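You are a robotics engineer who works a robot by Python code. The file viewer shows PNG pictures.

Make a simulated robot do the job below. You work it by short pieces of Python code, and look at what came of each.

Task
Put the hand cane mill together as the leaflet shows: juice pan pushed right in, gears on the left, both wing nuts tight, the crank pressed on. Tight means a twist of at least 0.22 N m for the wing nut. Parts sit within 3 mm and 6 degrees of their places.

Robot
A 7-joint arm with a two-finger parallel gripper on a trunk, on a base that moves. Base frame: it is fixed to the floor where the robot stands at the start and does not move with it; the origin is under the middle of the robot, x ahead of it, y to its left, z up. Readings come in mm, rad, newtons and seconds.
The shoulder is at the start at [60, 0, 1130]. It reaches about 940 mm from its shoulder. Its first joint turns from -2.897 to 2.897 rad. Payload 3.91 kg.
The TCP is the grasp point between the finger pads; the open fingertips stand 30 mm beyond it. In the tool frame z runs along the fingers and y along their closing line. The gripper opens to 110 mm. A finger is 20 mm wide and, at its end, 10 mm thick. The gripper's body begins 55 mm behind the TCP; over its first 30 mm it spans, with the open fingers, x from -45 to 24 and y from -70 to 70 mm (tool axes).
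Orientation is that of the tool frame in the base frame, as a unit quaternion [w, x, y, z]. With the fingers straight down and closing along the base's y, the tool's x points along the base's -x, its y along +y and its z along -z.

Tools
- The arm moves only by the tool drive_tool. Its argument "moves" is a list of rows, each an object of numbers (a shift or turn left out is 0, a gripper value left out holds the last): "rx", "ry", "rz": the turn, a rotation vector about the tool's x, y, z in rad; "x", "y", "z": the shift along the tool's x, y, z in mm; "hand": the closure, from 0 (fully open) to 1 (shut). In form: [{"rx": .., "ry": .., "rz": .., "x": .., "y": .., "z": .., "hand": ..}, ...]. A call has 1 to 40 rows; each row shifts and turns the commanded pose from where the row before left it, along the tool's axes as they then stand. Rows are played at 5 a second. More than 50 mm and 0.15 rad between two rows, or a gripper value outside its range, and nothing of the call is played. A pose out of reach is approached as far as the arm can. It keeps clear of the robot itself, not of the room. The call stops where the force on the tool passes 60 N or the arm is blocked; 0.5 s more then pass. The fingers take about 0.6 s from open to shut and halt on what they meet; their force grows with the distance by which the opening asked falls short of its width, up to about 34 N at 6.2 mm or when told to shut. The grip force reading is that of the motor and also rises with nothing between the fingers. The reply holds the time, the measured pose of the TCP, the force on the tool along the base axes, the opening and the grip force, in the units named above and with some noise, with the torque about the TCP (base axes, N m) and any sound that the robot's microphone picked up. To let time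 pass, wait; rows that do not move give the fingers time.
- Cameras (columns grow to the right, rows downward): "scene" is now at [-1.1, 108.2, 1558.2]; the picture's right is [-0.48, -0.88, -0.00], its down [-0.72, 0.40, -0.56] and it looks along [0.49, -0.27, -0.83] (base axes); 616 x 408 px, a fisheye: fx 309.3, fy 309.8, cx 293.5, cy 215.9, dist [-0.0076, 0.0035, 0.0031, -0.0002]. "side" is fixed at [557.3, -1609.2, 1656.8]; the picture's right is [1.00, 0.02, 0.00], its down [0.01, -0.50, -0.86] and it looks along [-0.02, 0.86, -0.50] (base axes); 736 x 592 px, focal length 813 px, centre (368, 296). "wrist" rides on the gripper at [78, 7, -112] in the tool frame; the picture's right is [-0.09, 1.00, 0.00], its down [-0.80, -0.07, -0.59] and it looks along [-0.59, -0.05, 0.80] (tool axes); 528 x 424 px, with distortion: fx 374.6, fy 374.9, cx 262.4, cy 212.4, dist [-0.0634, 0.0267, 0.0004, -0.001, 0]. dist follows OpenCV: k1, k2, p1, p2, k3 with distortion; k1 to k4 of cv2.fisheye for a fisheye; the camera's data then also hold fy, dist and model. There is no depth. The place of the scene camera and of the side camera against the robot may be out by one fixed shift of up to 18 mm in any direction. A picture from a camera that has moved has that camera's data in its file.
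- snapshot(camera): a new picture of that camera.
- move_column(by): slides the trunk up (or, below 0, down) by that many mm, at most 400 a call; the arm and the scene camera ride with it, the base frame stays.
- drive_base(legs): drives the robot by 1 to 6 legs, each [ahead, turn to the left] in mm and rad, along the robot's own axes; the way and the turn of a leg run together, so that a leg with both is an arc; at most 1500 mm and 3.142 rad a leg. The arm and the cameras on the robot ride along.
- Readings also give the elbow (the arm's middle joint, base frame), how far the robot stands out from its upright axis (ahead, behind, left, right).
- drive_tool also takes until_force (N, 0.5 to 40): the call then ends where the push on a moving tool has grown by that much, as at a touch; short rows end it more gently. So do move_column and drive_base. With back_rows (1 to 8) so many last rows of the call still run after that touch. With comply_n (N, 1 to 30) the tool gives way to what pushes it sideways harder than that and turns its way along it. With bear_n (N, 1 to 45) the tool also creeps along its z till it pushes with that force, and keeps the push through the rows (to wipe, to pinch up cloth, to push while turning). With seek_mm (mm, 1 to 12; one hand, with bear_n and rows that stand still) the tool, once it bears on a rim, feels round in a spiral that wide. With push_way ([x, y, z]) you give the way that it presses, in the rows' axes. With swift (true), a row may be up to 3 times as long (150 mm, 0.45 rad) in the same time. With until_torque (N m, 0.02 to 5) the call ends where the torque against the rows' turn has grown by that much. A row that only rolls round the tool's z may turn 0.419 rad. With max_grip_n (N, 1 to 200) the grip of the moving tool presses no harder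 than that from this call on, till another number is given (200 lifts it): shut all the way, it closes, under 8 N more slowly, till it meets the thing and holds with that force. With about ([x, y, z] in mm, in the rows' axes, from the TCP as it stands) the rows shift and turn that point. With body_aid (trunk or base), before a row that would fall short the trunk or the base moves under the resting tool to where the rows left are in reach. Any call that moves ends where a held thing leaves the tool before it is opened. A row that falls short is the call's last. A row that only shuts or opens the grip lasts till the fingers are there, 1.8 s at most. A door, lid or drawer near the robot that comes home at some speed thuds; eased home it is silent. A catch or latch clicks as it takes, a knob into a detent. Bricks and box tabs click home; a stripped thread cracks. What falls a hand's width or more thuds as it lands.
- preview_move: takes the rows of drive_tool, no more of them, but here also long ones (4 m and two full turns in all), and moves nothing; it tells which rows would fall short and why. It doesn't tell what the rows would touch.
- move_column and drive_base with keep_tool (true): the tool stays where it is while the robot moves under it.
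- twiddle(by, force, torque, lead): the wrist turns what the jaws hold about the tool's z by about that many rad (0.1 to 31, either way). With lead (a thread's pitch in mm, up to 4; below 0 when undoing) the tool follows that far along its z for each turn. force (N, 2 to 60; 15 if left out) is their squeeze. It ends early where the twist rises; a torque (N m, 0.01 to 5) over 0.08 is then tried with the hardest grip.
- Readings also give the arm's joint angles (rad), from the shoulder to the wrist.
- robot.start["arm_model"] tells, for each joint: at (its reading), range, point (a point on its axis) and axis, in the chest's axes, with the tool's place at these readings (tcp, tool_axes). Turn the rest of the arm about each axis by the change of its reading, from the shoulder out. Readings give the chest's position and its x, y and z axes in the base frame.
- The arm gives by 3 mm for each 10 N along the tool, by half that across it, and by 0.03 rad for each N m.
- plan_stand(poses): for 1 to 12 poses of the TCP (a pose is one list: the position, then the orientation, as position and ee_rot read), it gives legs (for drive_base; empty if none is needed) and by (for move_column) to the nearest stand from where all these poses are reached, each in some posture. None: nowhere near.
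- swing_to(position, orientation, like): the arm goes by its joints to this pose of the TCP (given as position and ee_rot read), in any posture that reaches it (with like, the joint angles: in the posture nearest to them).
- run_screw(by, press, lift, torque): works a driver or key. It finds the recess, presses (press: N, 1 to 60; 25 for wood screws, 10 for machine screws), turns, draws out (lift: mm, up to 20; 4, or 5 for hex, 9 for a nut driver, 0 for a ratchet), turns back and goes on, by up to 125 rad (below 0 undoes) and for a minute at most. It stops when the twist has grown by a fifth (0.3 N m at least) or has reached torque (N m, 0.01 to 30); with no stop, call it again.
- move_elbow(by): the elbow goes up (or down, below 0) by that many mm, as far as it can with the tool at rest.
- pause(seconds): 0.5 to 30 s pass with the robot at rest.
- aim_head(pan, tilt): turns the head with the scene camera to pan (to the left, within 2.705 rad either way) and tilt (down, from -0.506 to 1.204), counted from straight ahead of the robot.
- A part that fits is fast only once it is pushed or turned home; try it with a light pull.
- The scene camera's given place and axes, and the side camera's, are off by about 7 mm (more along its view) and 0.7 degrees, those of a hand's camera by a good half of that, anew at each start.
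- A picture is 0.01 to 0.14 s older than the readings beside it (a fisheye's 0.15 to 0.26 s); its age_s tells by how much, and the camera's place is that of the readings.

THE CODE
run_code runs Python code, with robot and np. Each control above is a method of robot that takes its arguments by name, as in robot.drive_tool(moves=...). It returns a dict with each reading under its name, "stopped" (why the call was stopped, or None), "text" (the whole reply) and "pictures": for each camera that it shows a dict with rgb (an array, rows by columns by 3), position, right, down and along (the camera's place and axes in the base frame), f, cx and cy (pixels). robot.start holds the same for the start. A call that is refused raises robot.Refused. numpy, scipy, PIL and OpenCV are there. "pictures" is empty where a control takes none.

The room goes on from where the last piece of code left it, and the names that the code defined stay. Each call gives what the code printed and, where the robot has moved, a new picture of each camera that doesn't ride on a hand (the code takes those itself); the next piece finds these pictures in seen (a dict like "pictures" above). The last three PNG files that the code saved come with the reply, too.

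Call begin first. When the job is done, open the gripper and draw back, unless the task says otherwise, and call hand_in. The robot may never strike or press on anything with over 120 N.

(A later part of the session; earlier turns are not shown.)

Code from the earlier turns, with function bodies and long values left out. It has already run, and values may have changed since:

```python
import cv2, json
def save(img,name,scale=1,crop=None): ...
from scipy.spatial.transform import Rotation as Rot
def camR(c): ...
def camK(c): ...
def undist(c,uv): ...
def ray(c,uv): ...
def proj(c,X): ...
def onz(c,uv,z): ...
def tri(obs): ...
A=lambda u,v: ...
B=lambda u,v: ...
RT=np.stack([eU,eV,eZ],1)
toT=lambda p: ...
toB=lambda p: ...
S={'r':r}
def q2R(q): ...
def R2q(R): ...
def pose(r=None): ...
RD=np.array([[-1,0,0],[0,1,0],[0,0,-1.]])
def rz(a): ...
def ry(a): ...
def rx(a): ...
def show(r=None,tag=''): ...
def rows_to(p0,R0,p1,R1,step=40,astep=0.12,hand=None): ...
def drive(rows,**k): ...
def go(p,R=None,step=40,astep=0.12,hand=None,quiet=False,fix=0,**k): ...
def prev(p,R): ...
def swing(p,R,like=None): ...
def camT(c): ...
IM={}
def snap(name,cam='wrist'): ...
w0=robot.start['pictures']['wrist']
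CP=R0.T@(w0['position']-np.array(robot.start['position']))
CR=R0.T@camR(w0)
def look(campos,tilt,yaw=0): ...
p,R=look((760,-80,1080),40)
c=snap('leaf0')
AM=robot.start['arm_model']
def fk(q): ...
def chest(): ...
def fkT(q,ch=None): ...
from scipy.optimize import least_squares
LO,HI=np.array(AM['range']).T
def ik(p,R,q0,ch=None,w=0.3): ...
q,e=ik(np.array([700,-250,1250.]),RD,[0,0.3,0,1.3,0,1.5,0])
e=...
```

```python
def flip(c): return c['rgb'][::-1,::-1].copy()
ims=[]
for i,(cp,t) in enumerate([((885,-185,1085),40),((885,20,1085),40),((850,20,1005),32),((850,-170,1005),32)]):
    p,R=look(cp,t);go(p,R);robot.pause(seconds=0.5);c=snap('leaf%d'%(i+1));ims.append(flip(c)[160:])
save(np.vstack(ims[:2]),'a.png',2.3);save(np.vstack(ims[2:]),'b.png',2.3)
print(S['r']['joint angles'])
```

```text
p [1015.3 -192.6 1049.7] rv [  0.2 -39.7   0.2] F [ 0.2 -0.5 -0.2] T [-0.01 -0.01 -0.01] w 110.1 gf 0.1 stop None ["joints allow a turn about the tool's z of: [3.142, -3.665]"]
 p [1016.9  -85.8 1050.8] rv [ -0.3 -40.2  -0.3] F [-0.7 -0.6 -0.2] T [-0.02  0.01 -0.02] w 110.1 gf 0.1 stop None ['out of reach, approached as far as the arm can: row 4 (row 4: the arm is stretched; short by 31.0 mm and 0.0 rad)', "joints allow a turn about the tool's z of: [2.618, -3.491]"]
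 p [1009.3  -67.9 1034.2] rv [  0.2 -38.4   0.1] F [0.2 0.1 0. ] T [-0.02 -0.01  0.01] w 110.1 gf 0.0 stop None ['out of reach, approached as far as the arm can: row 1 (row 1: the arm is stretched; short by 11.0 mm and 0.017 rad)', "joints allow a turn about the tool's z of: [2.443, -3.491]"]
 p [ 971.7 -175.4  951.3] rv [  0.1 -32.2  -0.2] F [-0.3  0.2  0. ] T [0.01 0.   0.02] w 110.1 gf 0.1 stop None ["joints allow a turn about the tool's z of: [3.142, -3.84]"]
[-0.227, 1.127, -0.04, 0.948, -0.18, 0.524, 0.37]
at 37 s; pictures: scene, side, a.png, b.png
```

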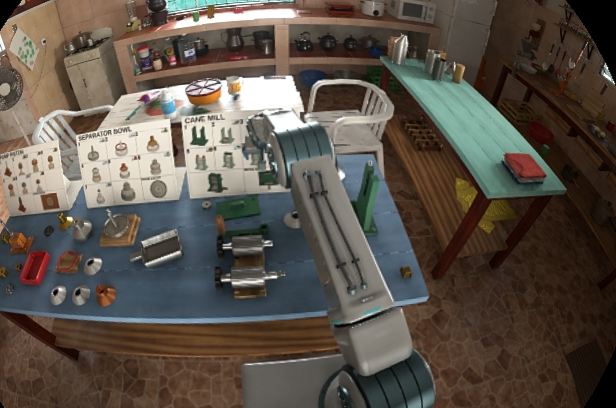

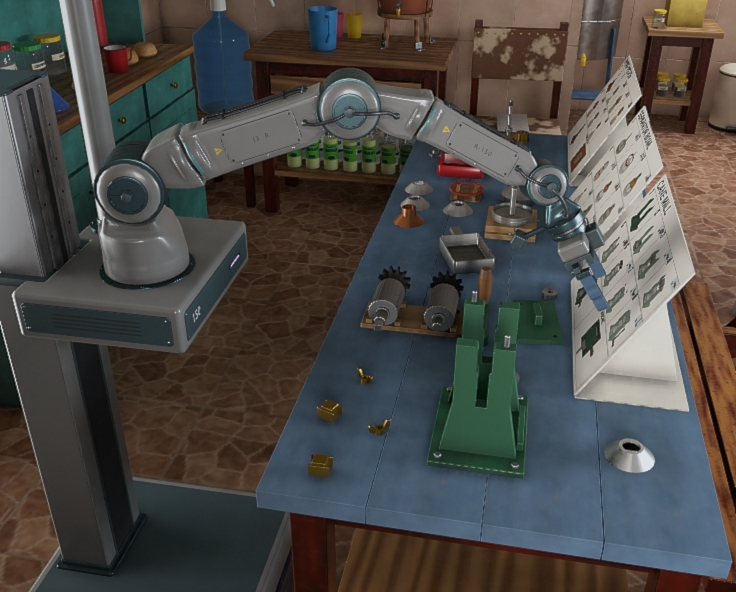

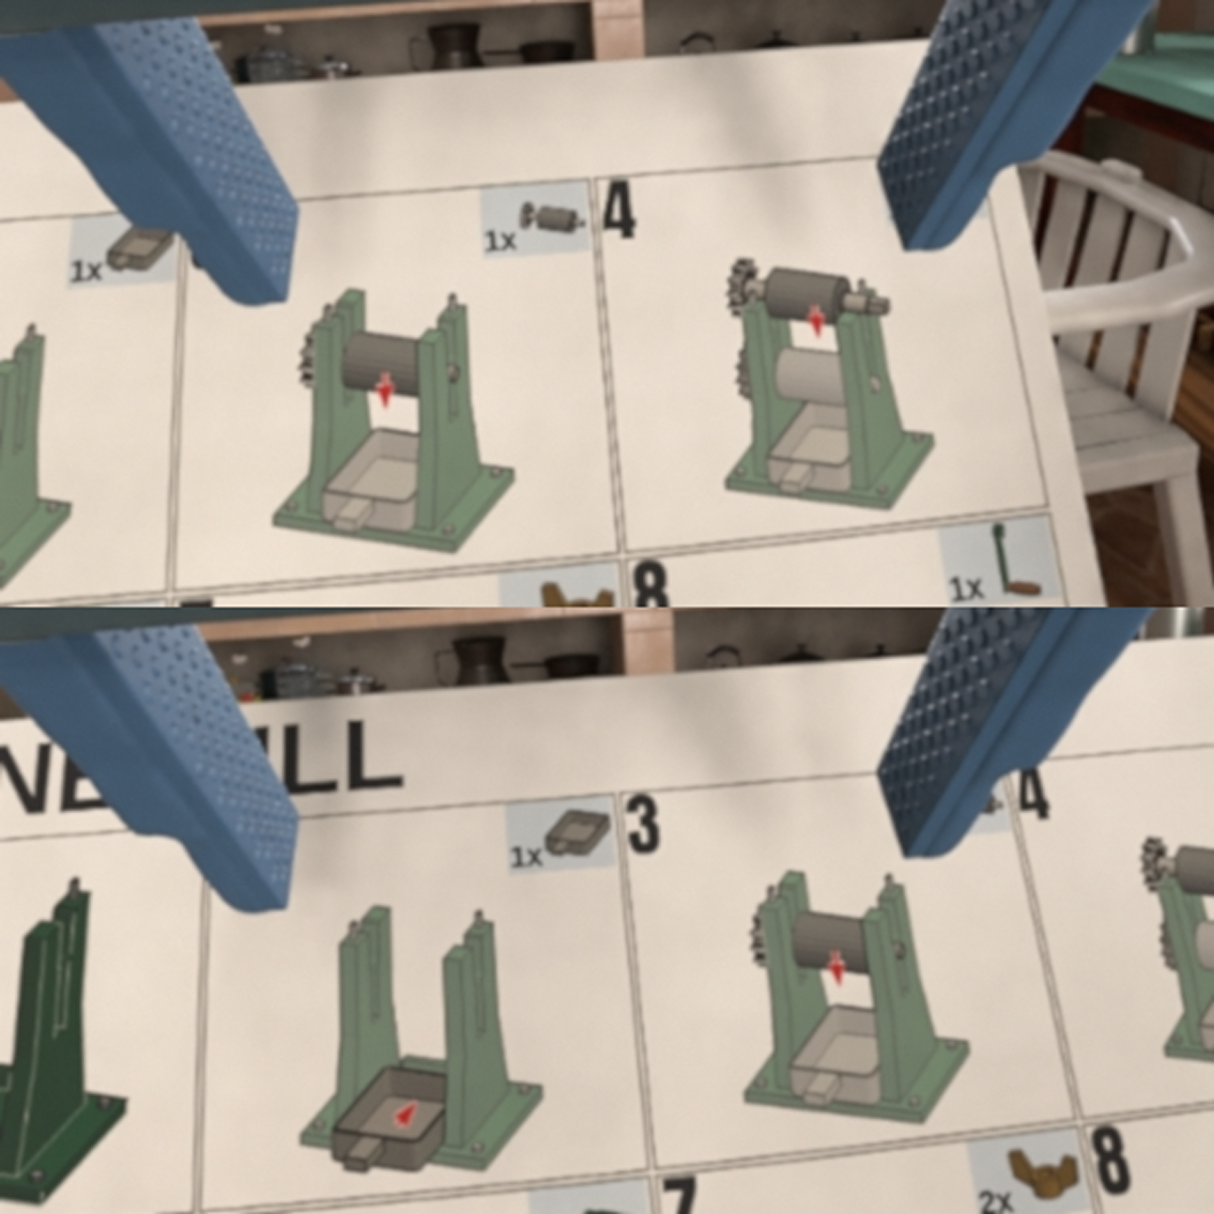

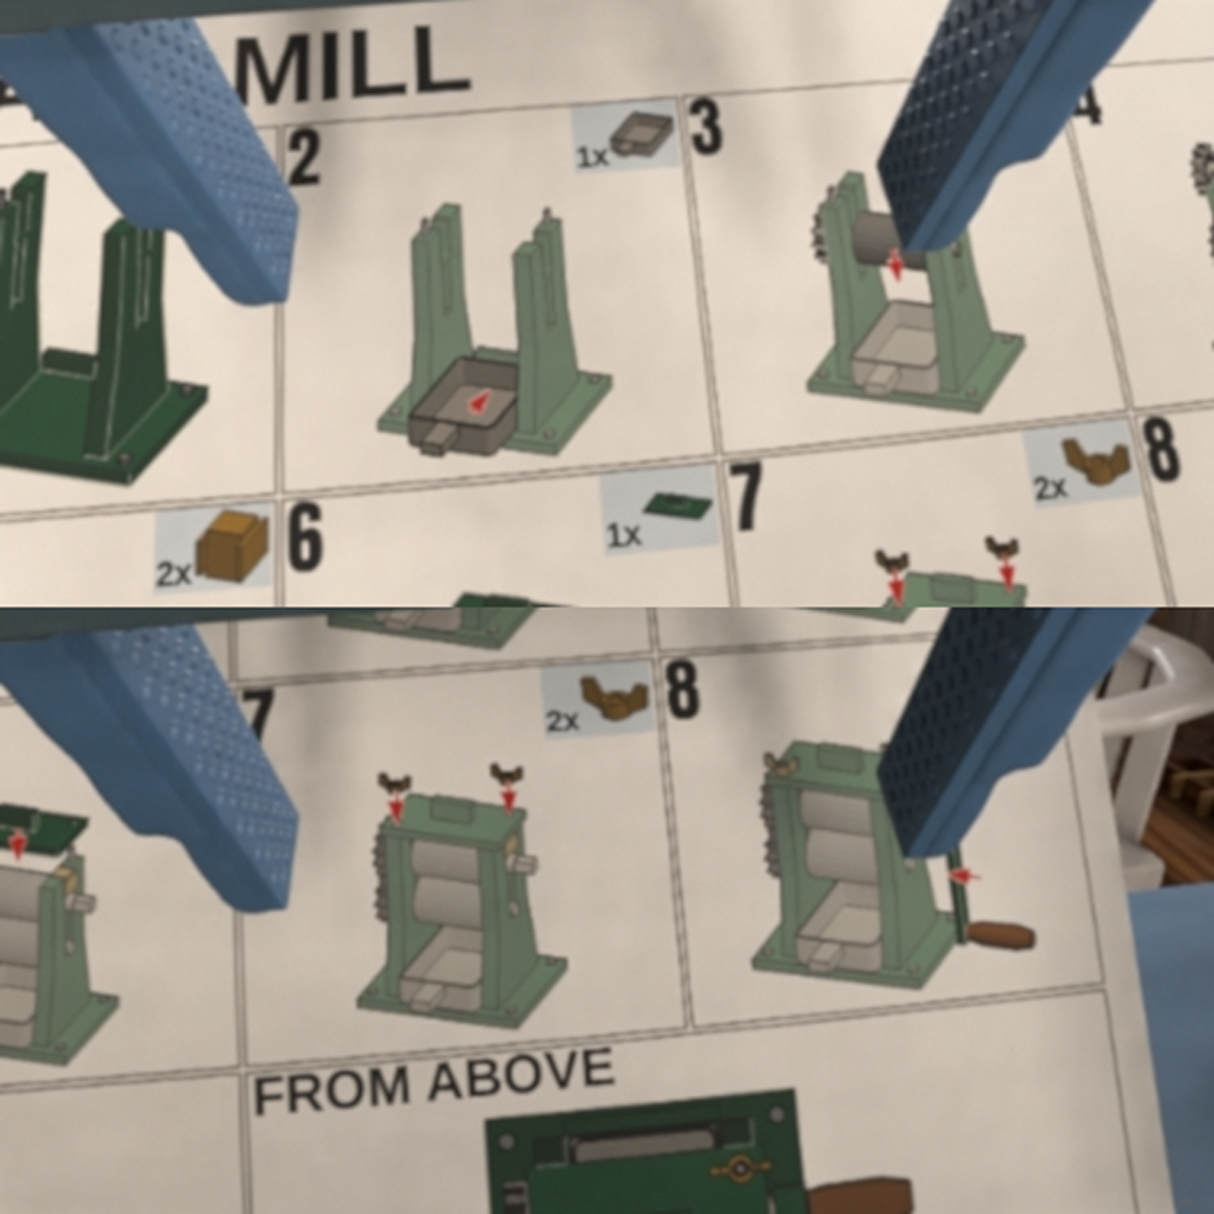

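```python
ims=[]
for i,(cp,t,y) in enumerate([((825,-170,965),15,0),((840,-170,1005),32,0),((840,-20,1015),32,22),((820,-20,985),14,22)]):
    p,R=look(cp,t,y);print(p);go(p,R);robot.pause(seconds=0.5);c=snap('leaf%d'%(i+5));ims.append(flip(c)[160:])
save(np.vstack([ims[0],ims[3]]),'a.png',2.3);save(ims[2],'b.png',2.5)
print(S['r']['joint angles'])
```

```text
[ 929.663 -175.3    878.853]
 p [ 932.9 -175.3  880.7] rv [ -0.1 -14.9  -0. ] F [-0.4 -0.4  0.3] T [-0.01 -0.    0.  ] w 110.1 gf 0.0 stop None ["joints allow a turn about the tool's z of: [2.967, -3.491]"]
[ 965.276 -175.3    953.218]
 p [ 964.8 -173.1  952.1] rv [ -0.  -32.   -0.1] F [0.3 1.1 0.2] T [ 0.   -0.02  0.  ] w 110.1 gf 0.1 stop None ["joints allow a turn about the tool's z of: [3.142, -3.84]"]
[958.14   22.015 963.218]
 p [958.4  20.3 964.8] rv [  6.4 -31.6  21.5] F [ 0.5 -0.8  1. ] T [0.04 0.03 0.03] w 110.1 gf 0.0 stop None ["joints allow a turn about the tool's z of: [2.967, -3.142]"]
[917.618  13.724 897.04 ]
 p [938.4  15.8 934.2] rv [  4.5 -23.8  21.9] F [ 0.1 -0.5  0.7] T [ 0.03  0.01 -0.01] w 110.1 gf 0.0 stop None ['out of reach, approached as far as the arm can: row 2 (row 2: the arm is stretched; short by 17.0 mm and 0.07 rad)', "joints allow a turn about the tool's z of: [2.967, -3.142]"]
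[-0.41, 1.438, 0.119, 0.262, -0.155, 1.025, 0.082]
at 44 s; pictures: scene, side, a.png, b.png
```

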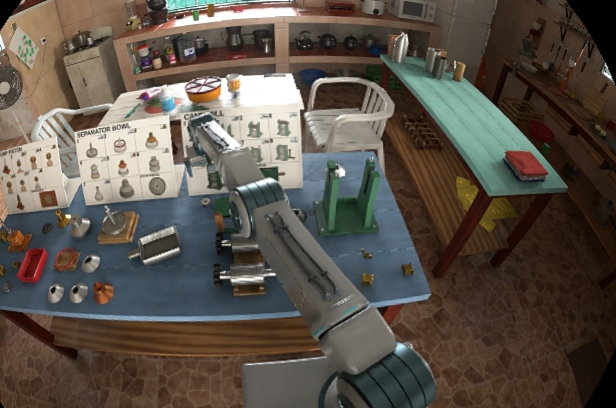

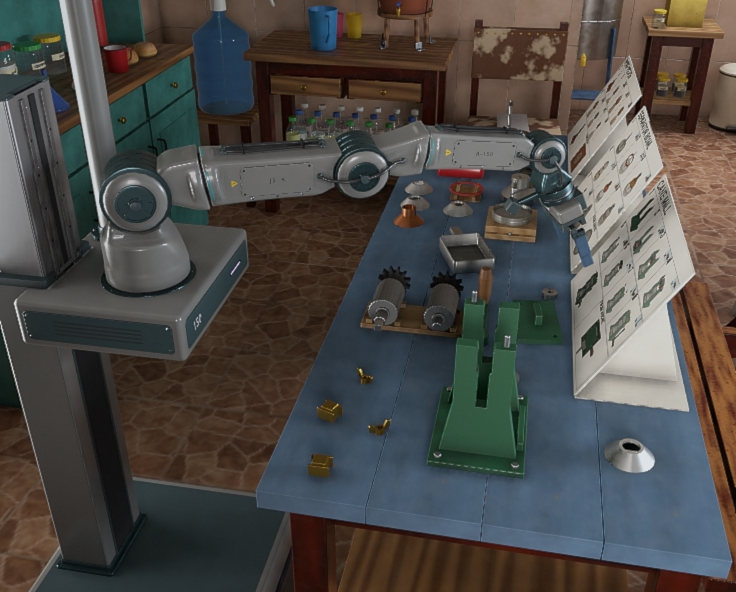

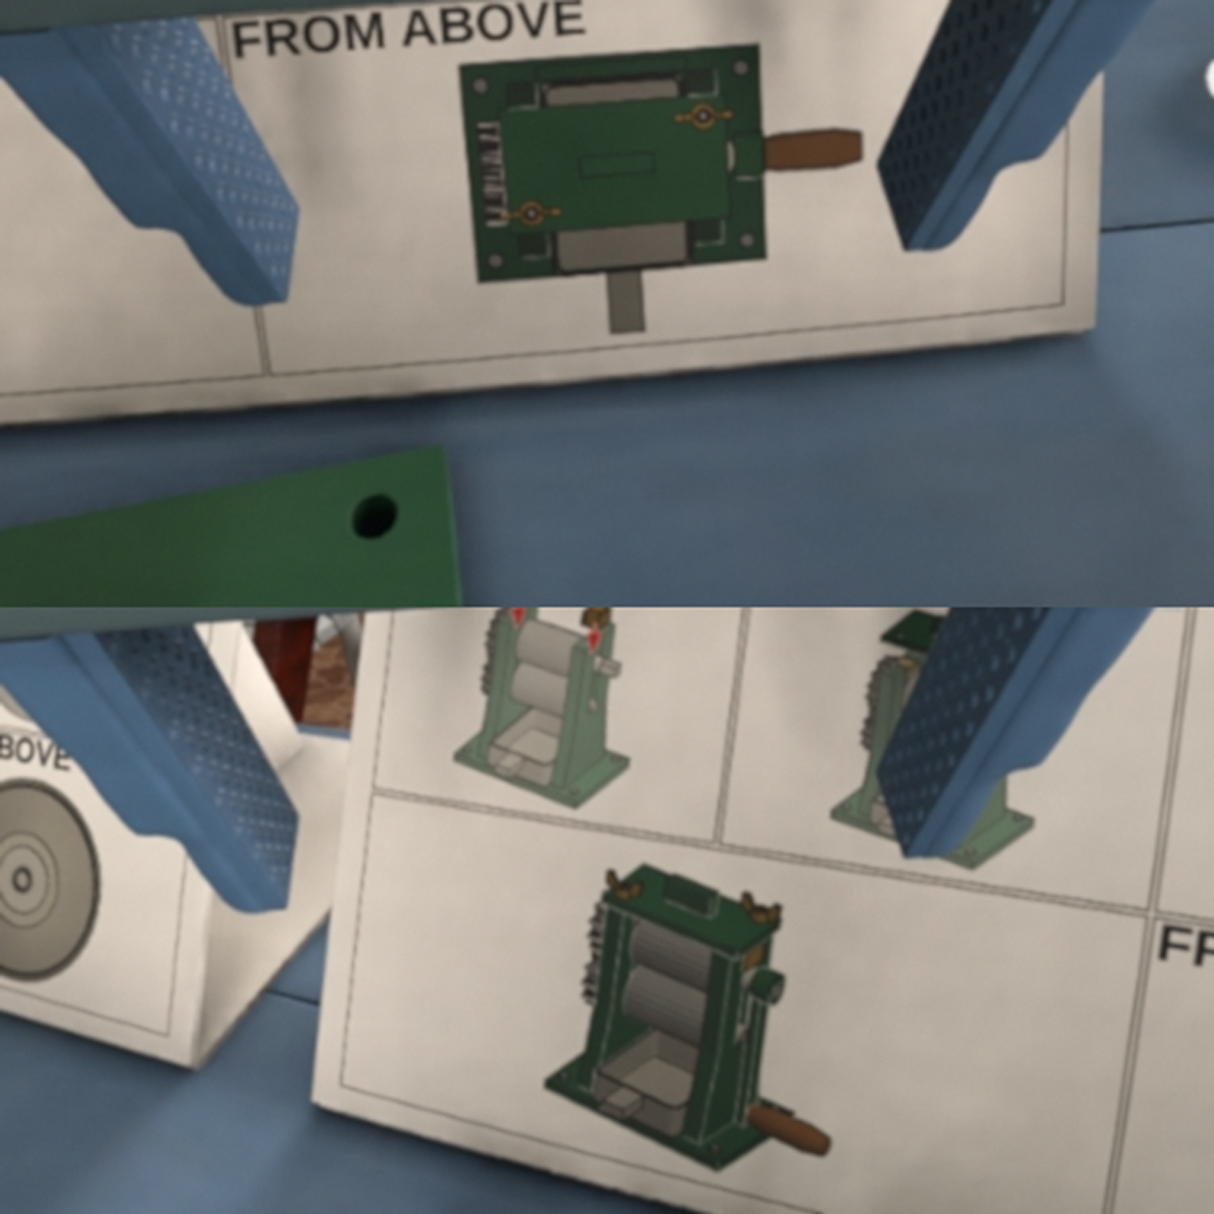

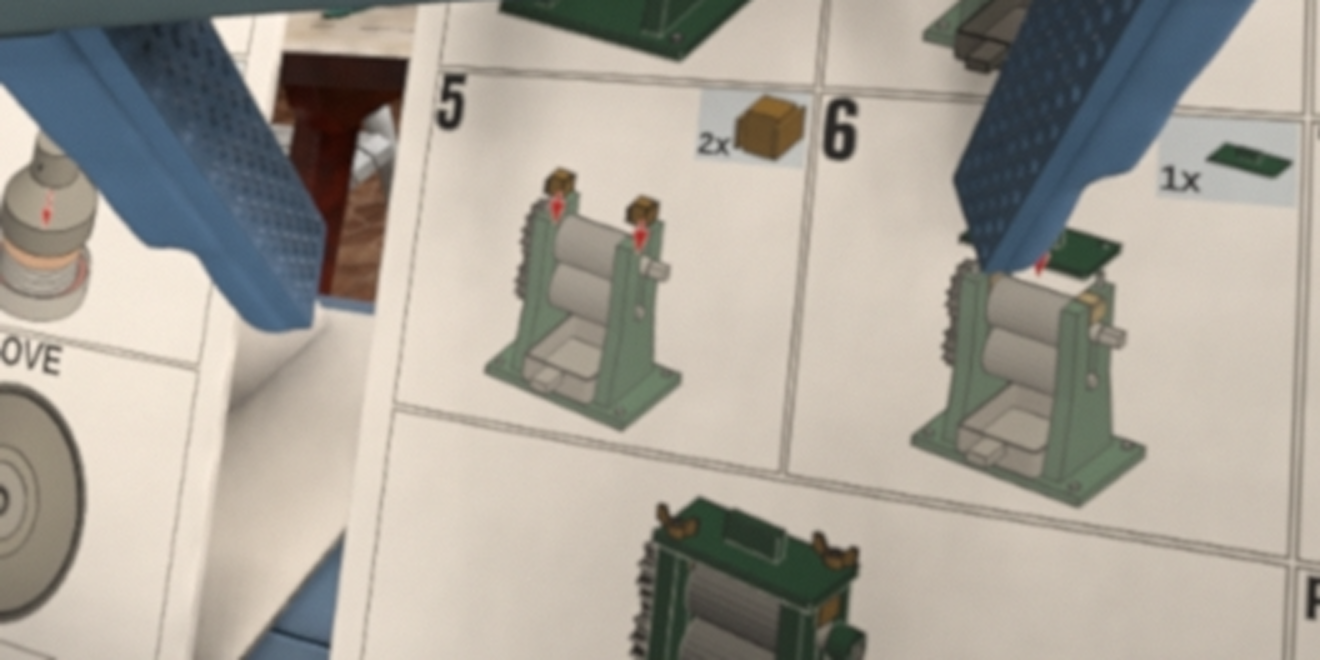

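```python
go((750,-100,1100),RD)
S['r']=robot.drive_base(legs=[[50,0]]);show();print(S['r']['robot x, y, heading'])
def view(name,campos,tilt=-15,yaw=0,wait=0.5):
    p,R=look(campos,tilt,yaw);go(p,R,quiet=True);S['r']=robot.pause(seconds=wait)
    if np.linalg.norm(pose()[0]-p)>5: print('!! short',name,pose()[0]-p)
    return snap(name)
ims=[]
for n,cp in [('s_roll',(620,-100,1130)),('s_cap',(800,-90,1100)),('s_pan',(700,170,1100))]:
    c=view(n,cp);ims.append(flip(c)[160:])
for i,n in enumerate('abc'): save(ims[i],n+'.png',2.5)
```

```text
p [ 748.   -98.8 1098.7] rv [-0.1 -0.2 -0.2] F [-0.2  0.3 -0.5] T [-0.01  0.01  0.01] w 110.1 gf 0.1 stop None ["joints allow a turn about the tool's z of: [3.142, -3.84]"]
 p [ 798.5  -97.3 1099.1] rv [-0.2 -0.2 -0. ] F [-0.2  0.1 -0.3] T [0.03 0.02 0.01] w 110.1 gf 0.2 stop None 
[129.6, -351.6, -0.162]
!! short s_pan [  2.617 -17.688  -0.063]
at 54 s; pictures: scene, side, a.png, b.png, c.png
```

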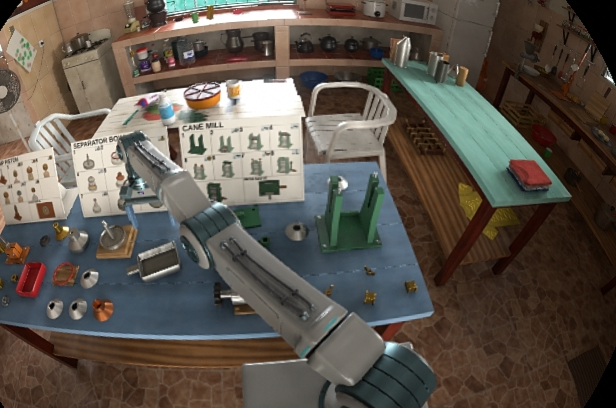

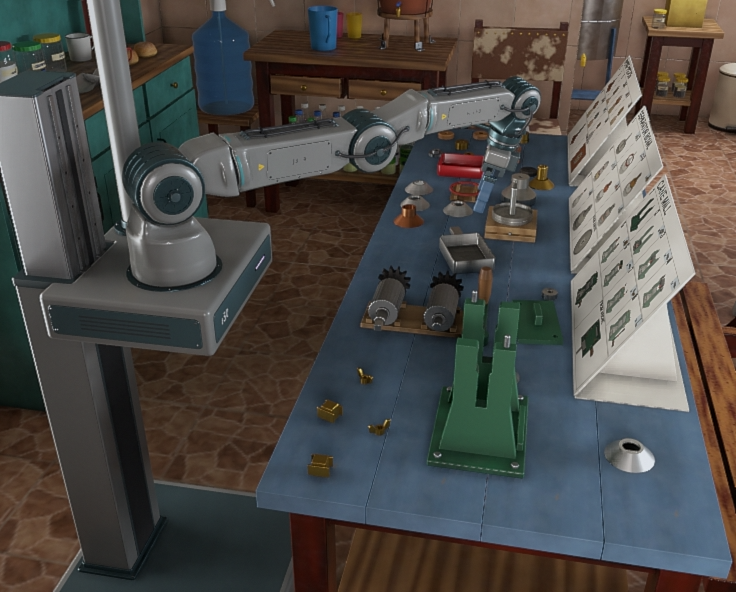

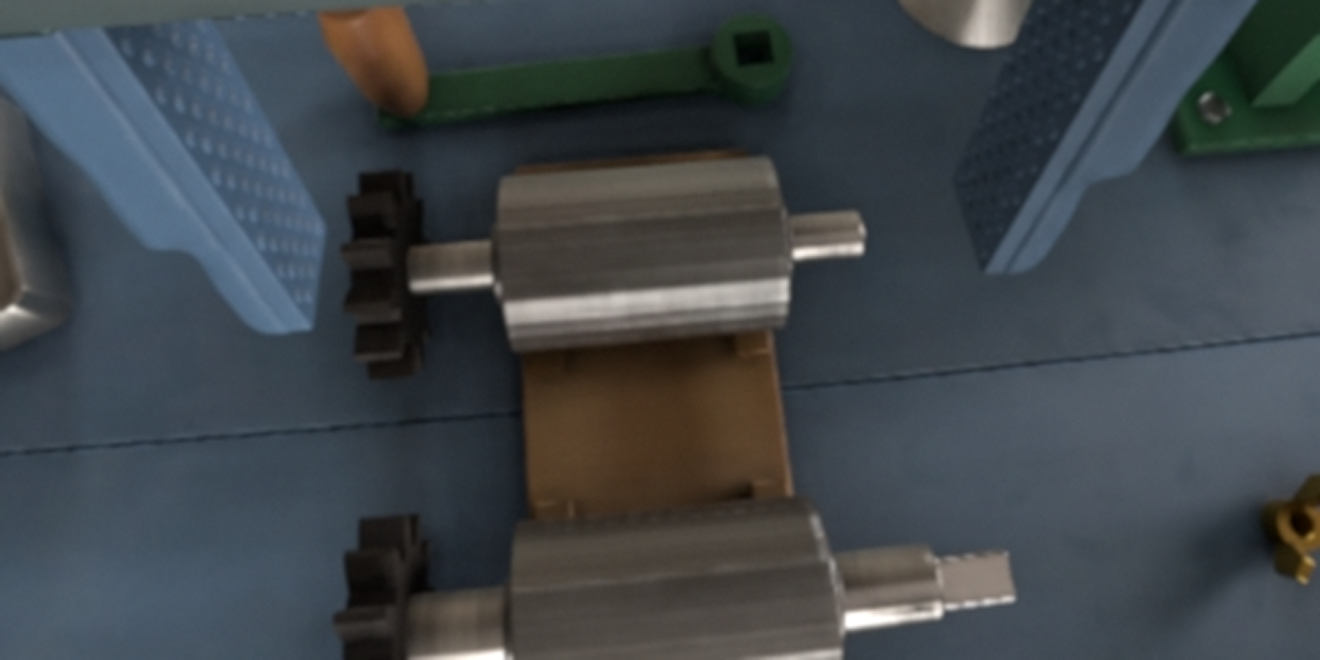

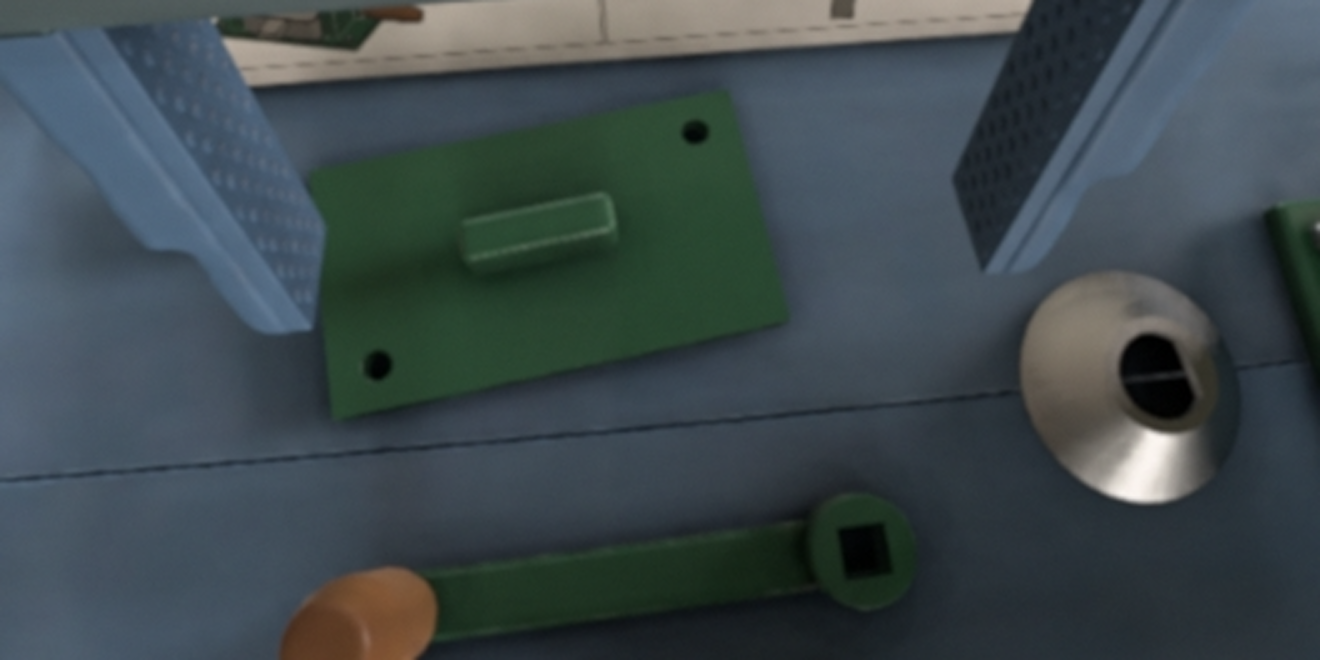

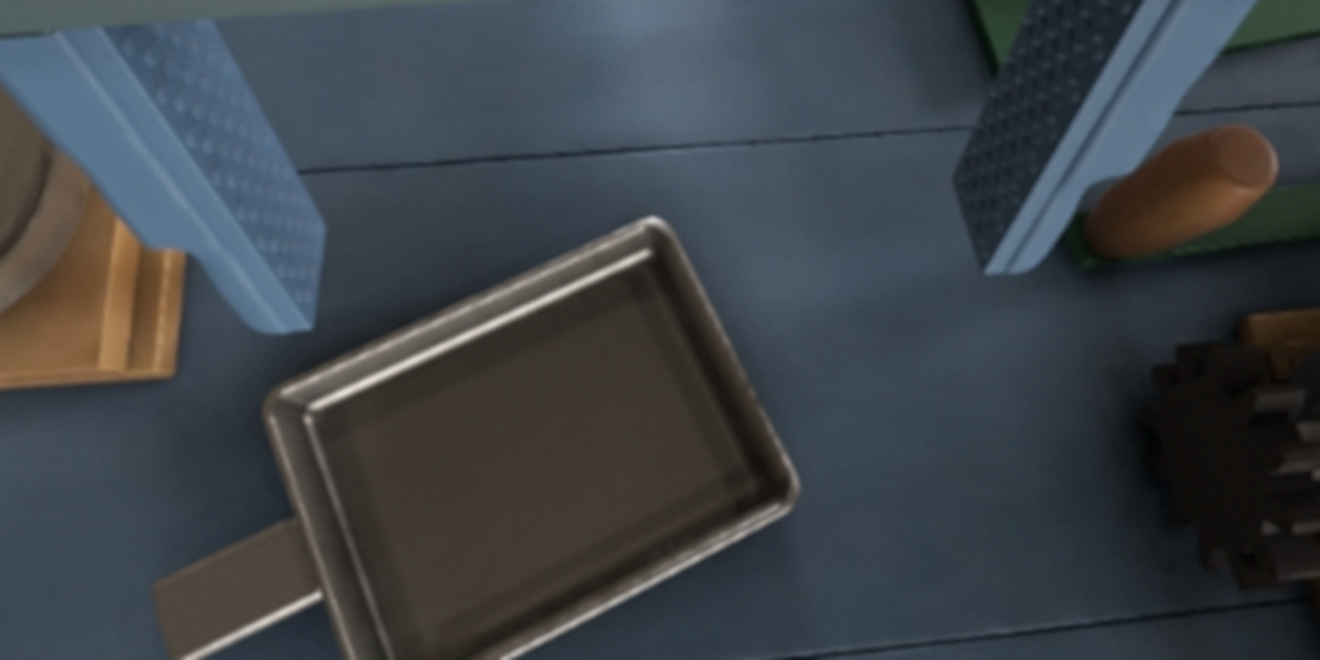

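```python
def F(u,v,s=2.5,y0=160):  # pixel in flipped, enlarged picture -> raw pixel
    return (527-((u+0.5)/s-0.5),423-(y0+(v+0.5)/s-0.5))
c=IM['s_cap']
H={'hr':onz(c,F(695,132),786),'hl':onz(c,F(377,365),786),'sq':onz(c,F(865,550),800)};print(H)
def aim(name,tgt,dist,tilt=-15,yaw=0,px=(262,110),roll=0,do=True):
    R=rz(yaw)@ry(-tilt)@rx(roll)@RD
    n=undist(w0,px)[0];d=R@CR@np.array([n[0],n[1],1]);d/=np.linalg.norm(d)
    p=np.array(tgt,float)-d*dist-R@CP
    if not do: return p,R
    go(p,R,quiet=True);S['r']=robot.pause(seconds=0.6)
    if np.linalg.norm(pose()[0]-p)>5: print('!! short',name,pose()[0]-p)
    return snap(name)
T0=(H['hr']+H['hl']+H['sq'])/3
plan=[(330,-10,0),(330,0,45),(330,0,90),(330,-5,135),(330,-5,170),(330,5,60),(260,10,0),(330,0,-45),(330,-10,-90),(330,-10,-135),(400,-20,-20)]
for d,t,y in plan:
    p,R=aim('',T0,d,t,y,do=False);q,e=ik(p,R,[0,0.7,0,1.2,0,1.2,0]);print(p.round(),q,round(e,1))
```

```text
{'hr': array([ 923.068, -120.271,  786.   ]), 'hl': array([849.564,  -7.378, 786.   ]), 'sq': array([ 780.663, -156.077,  800.   ])}
[847. -89. 992.] [-0.332  1.015  0.03   0.974  0.037  1.317  0.349] 0.0
[ 820. -118.  988.] [-0.222  0.822  0.187  1.378 -0.167  0.958 -0.327] 0.0
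[ 846. -134.  988.] [-0.102  0.892  0.349  1.276 -0.316  1.027 -1.065] 0.0
[ 863. -114.  991.] [-0.115  0.944  0.435  1.194 -0.494  1.069 -1.724] 0.0
[ 872. -104.  991.] [-0.061  0.98   0.552  1.172 -0.577  1.062 -2.295] 0.0
[ 818. -141.  984.] [-0.091  0.79   0.295  1.482 -0.202  0.837 -0.608] 0.0
[814. -92. 919.] [-0.467  0.868 -0.095  1.523  0.001  0.593  0.422] 0.0
[827. -63. 988.] [-0.512  0.893 -0.176  1.233  0.16   1.029  1.115] 0.0
[856. -90. 992.] [-0.435  0.91  -0.237  1.208  0.417  1.023  1.659] 0.0
[858. -95. 992.] [-0.597  0.891 -0.467  1.32   0.567  0.9    2.347] 0.0
[ 882.  -98. 1060.] [-0.261  1.309  0.117  0.207  0.106  1.895  0.689] 4.5
at 54 s; pictures: none, as the robot has not moved
```

```python
plan=[(330,-10,0),(330,0,45),(330,0,90),(330,-5,135),(330,-5,170),(330,8,60),(300,15,0),(330,0,-45),(330,-10,-90),(330,-10,-135),(380,-12,-20)]
cal=[]
for i,(d,t,y) in enumerate(plan):
    cal.append(aim('cal%d'%i,T0,d,t,y))
def sheet(ims,nc=3):
    ims=list(ims)
    while len(ims)%nc: ims.append(np.zeros_like(ims[0]))
    return np.vstack([np.hstack(ims[i:i+nc]) for i in range(0,len(ims),nc)])
ims=[]
for c in cal:
    a=c['rgb'].copy()
    for k,X in H.items():
        u,v=proj(c,X)[0];cv2.circle(a,(int(round(u)),int(round(v))),10,(255,0,0),1)
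    ims.append(a[:270])
save(sheet(ims),'a.png',1)
```

```text
at 86 s; pictures: scene, side, a.png
```

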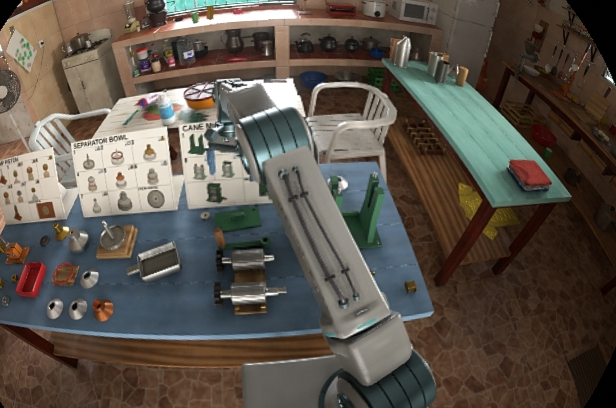

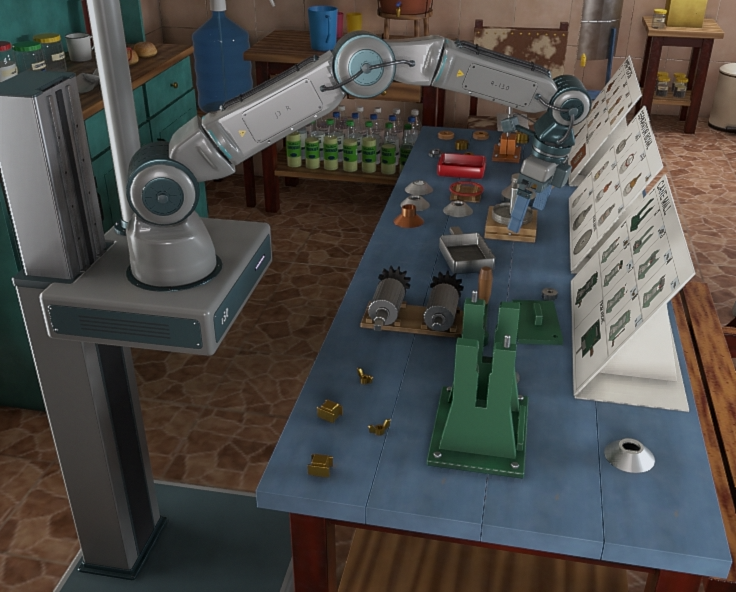

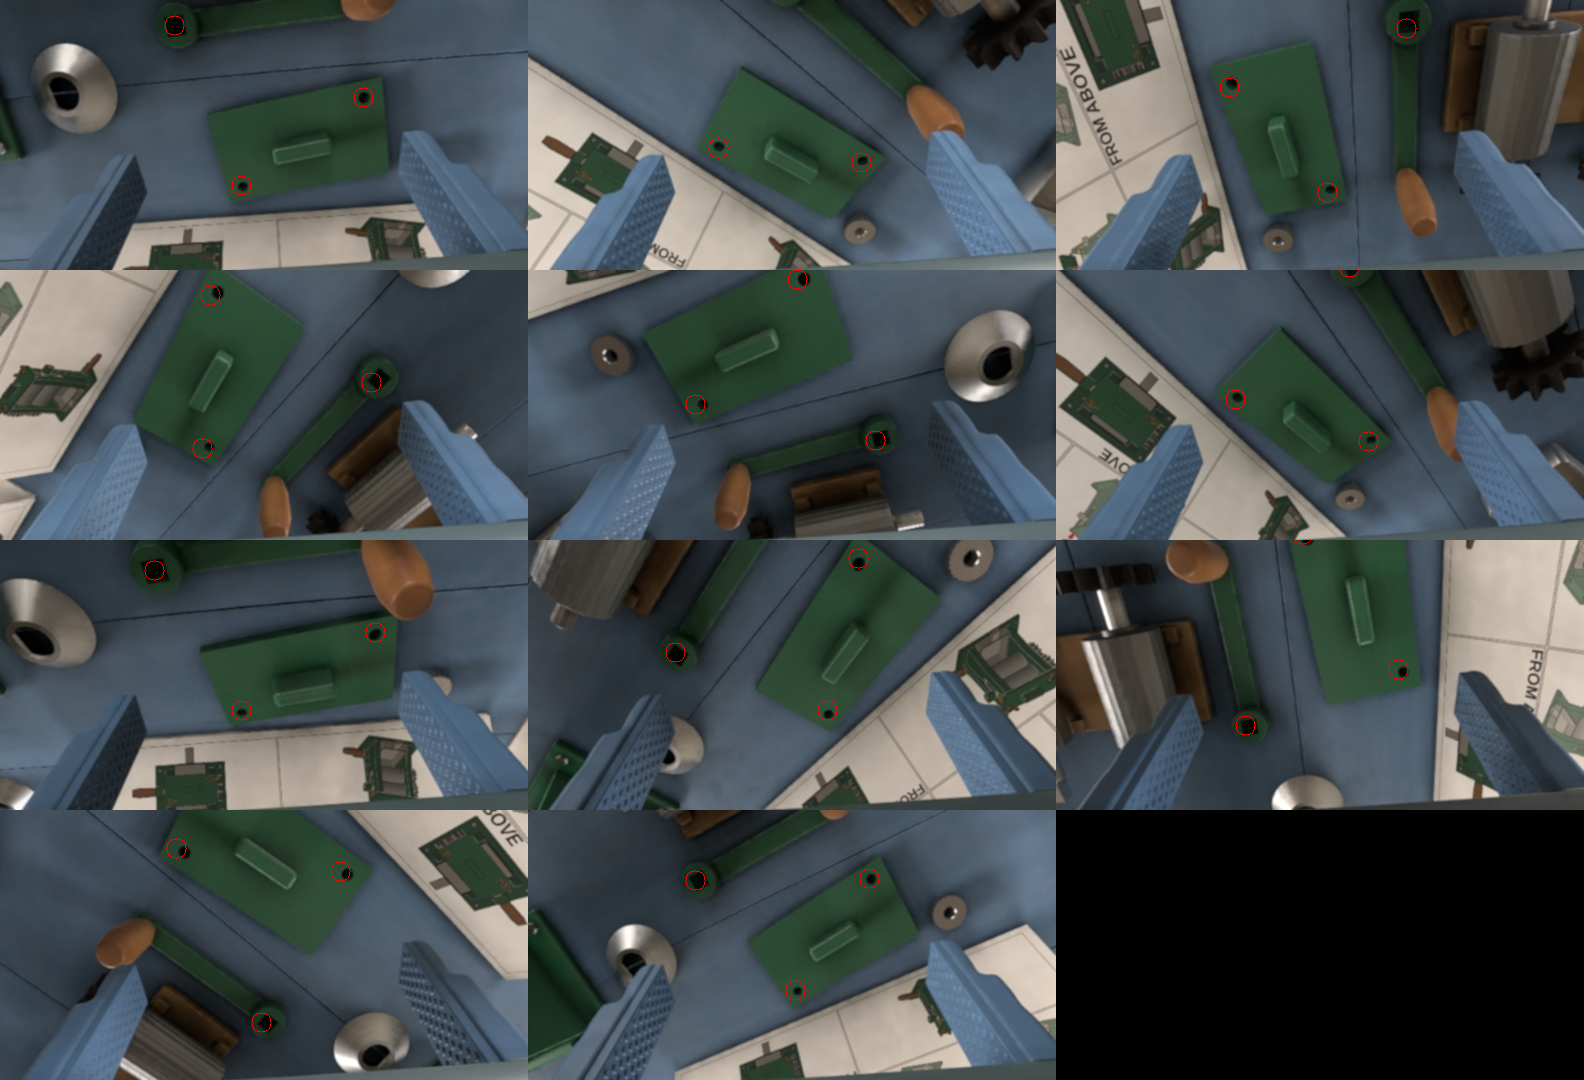

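```python
from scipy import ndimage as ndi
def blob(c,uv,r=14,frac=0.62):
    g=c['rgb'][...,1].astype(float);u,v=int(round(uv[0])),int(round(uv[1]))
    if u-r<0 or v-6<0 or u+r>=528 or v+r>=260: return None
    v0=max(0,v-r);w=g[v0:v+r+1,u-r:u+r+1];gs=ndi.gaussian_filter(w,1.0)
    bg=np.percentile(w,70);lo=gs.min();th=lo+(bg-lo)*frac
    lab,n=ndi.label(gs<th);k=lab[np.unravel_index(gs.argmin(),gs.shape)];m=lab==k
    if m[0].any() or m[-1].any() or m[:,0].any() or m[:,-1].any(): return None
    yy,xx=np.nonzero(m);return np.array([xx.mean()+u-r,yy.mean()+v0])
obs=[]
cams=cal+[IM['s_cap'],IM['s_roll']]
keys=list(H)
for c in cams:
    for j,k in enumerate(keys):
        b=blob(c,proj(c,H[k])[0],r=14 if k!='sq' else 17)
        if b is not None: obs.append((c,j,b))
def corr(c,x):
    R=camR(c);R2=R@Rot.from_rotvec(x[3:6]).as_matrix();d=dict(c)
    d['position']=c['position']+R@x[:3];d['right'],d['down'],d['along']=R2.T;return d
def res(x):
    X=x[6:].reshape(-1,3)
    return np.r_[np.concatenate([proj(corr(c,x),X[j])[0]-b for c,j,b in obs]),x[:3]/4*0.6,x[3:6]/0.007*0.6]
s=least_squares(res,np.r_[np.zeros(6),np.concatenate([H[k] for k in keys])],loss='soft_l1',x_scale=np.r_[[1]*3,[0.003]*3,[1]*9])
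print(len(obs),s.x[:3],np.degrees(s.x[3:6]),s.x[6:].reshape(-1,3));print(s.fun[:-6].reshape(-1,2).T.round(1))
cov=np.linalg.inv(s.jac.T@s.jac)*0.5**2;print(np.sqrt(np.diag(cov)))
XC=s.x[:6].copy()
```

```text
30 [ 0.155  0.037 -3.093] [-0.229 -0.62   0.027] [[ 923.132 -123.731  789.051]
 [ 849.679  -11.09   789.261]
 [ 780.047 -158.943  800.337]]
[[-0.7 -0.6 -0.4  0.8  0.6  1.   0.8 -1.3 -0.7  1.1  0.9  0.9 -0.2 -0.3 -0.  -0.3 -0.2  0.8  0.7  1.1 -0.1 -0.1 -0.1 -0.8 -1.5 -1.2 -1.3  0.1  0.1  0.3]
 [-0.4  0.  -0.4  0.3  0.2  0.7  0.5 -0.3 -0.3 -0.6 -0.1  0.2  0.6  0.6 -0.5 -0.2  0.4 -1.1 -1.  -1.2  0.6 -0.2  0.2 -0.3  0.5  0.6  0.2  0.1  0.   0.5]]
[1.212 1.259 2.886 0.003 0.004 0.005 0.751 0.494 0.866 0.49  0.877 0.789 0.814 0.756 0.84 ]
at 86 s; pictures: none, as the robot has not moved
```

```python
def toolcam(x=None):
    c=dict(w0);c['position']=CP.copy();c['right'],c['down'],c['along']=CR.T
    return corr(c,XC if x is None else x)
tc=toolcam();print(tc['position'])
pts=[(10,-55,30),(-10,-55,30),(10,55,30),(-10,55,30),(10,-55,0),(-10,-55,0),(10,55,0),(-10,55,0)]
print(proj(tc,pts));print(proj(toolcam(np.zeros(6)),pts))
a=IM['leaf7']['rgb'];sc_=5
a=cv2.resize(a,None,fx=sc_,fy=sc_,interpolation=cv2.INTER_CUBIC)
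for col,cc in (((255,0,0),tc),((0,255,0),toolcam(np.zeros(6)))):
    for u,v in proj(cc,pts): cv2.circle(a,(int((u+.5)*sc_),int((v+.5)*sc_)),3,col,-1)
save(np.hstack([a[550:1300,300:900],a[550:1300,1850:2450]]),'a.png',1)
```

```text
[  80.584    5.611 -112.812]
[[140.456 155.69 ]
 [152.654 194.125]
 [399.829 134.711]
 [394.53  176.047]
 [118.365 194.552]
 [134.395 236.18 ]
 [424.507 171.544]
 [416.097 216.908]]
[[134.037 155.981]
 [146.594 195.293]
 [398.342 135.146]
 [392.798 177.159]
 [110.848 195.635]
 [127.488 238.328]
 [424.013 172.453]
 [415.182 218.672]]
at 86 s; pictures: a.png
```

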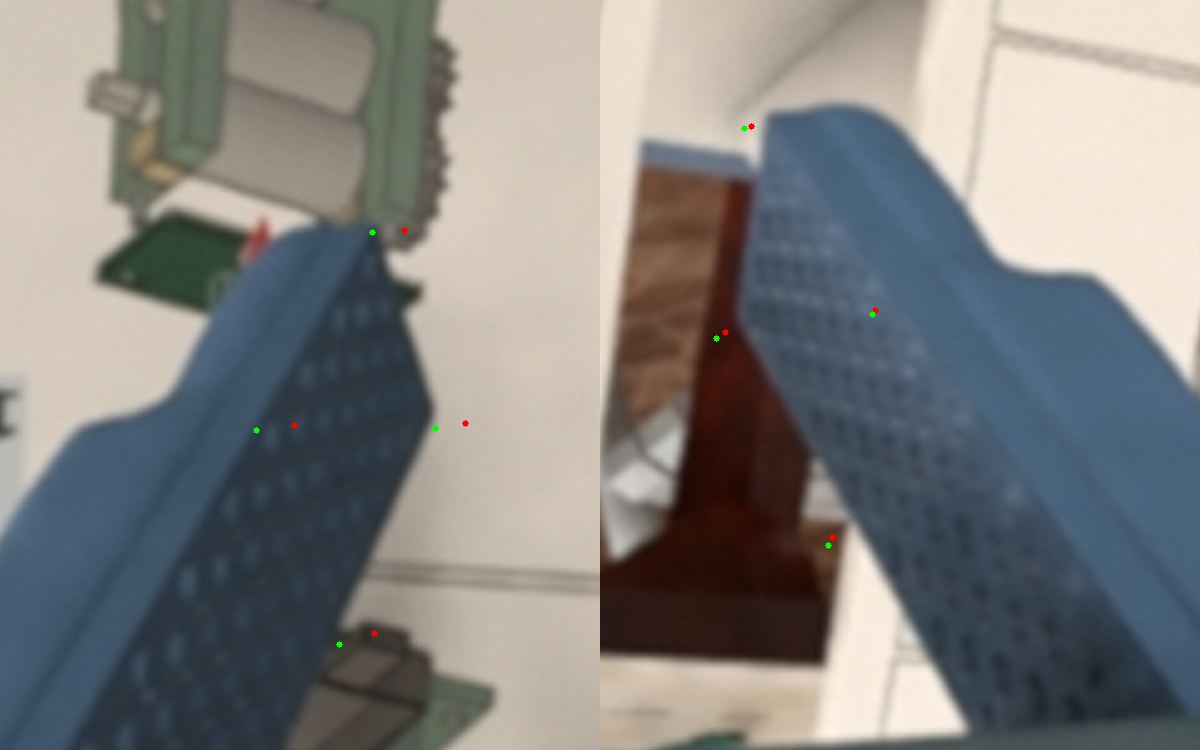

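```python
fo=np.array([(133.9,154.7),(146.3,191.5),(403.1,132.5),(397.1,173.5)])
def res2(x):
    return np.r_[res(x),(proj(toolcam(x[:6]),pts[:4])-fo).ravel()*0.8]
s=least_squares(res2,s.x,loss='soft_l1',x_scale=np.r_[[1]*3,[0.003]*3,[1]*9])
print(s.x[:3],np.degrees(s.x[3:6]),s.x[6:].reshape(-1,3));print(s.fun[:60].reshape(-1,2).T.round(1),s.fun[60:])
XC=s.x[:6].copy();tc=toolcam();print(tc['position'])
H={k:s.x[6:].reshape(-1,3)[j] for j,k in enumerate(keys)}
def C(name): 
    c=IM[name]; return corr(c,XC) if c.get('model')=='radial' else c
go((800,-200,1130),RD)
M0=np.array([803,-409,1000.])
c=aim('m0',M0,260,-15,0);c1=aim('m1',(803,-409,900),380,-15,0)
save(flip(c)[160:],'a.png',2.5);save(flip(c1)[160:],'b.png',2.5);show()
```

```text
[1.818 1.054 2.678] [ 0.134 -0.887 -0.083] [[ 921.666 -123.212  790.173]
 [ 849.749  -12.756  790.307]
 [ 781.595 -157.614  801.663]]
[[-0.7 -0.7 -0.3  0.9  0.6  1.2  0.8 -1.2 -0.7  1.   1.   1.  -0.  -0.3 -0.1 -0.3 -0.6  0.8  0.4  1.2 -0.2 -0.1 -0.3 -0.9 -1.4 -1.3 -0.7 -0.   0.2  0.4]
 [-0.6 -0.2 -0.5  0.1  0.4  0.6  0.7 -0.4 -0.4 -0.7 -0.3  0.3  0.6  1.  -0.2 -0.3  0.4 -0.9 -1.2 -1.2  0.5 -0.4 -0.  -0.3  0.5  0.8  0.5  0.2 -0.   0.5]] [ 0.273  0.158  0.402  0.201 -1.327 -0.124  0.114 -0.966  0.586  1.558 -0.307 -0.542  0.06   1.208]
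[  76.214    6.899 -108.769]
 p [ 801.  -200.2 1130.6] rv [ 0.1 -0.2  0.3] F [-0.4 -1.4  0.3] T [-0.04  0.01  0.02] w 110.1 gf 0.0 stop None ["joints allow a turn about the tool's z of: [3.491, -3.84]"]
 p [ 809.8 -401.1 1151. ] rv [-0.1 15.2 -0.4] F [0.4 0.1 0.4] T [-0.01  0.04 -0.01] w 110.1 gf 0.0 stop None ['mean force: [-0.16, 0.11, -0.19]']
at 91 s; pictures: scene, side, a.png, b.png
```

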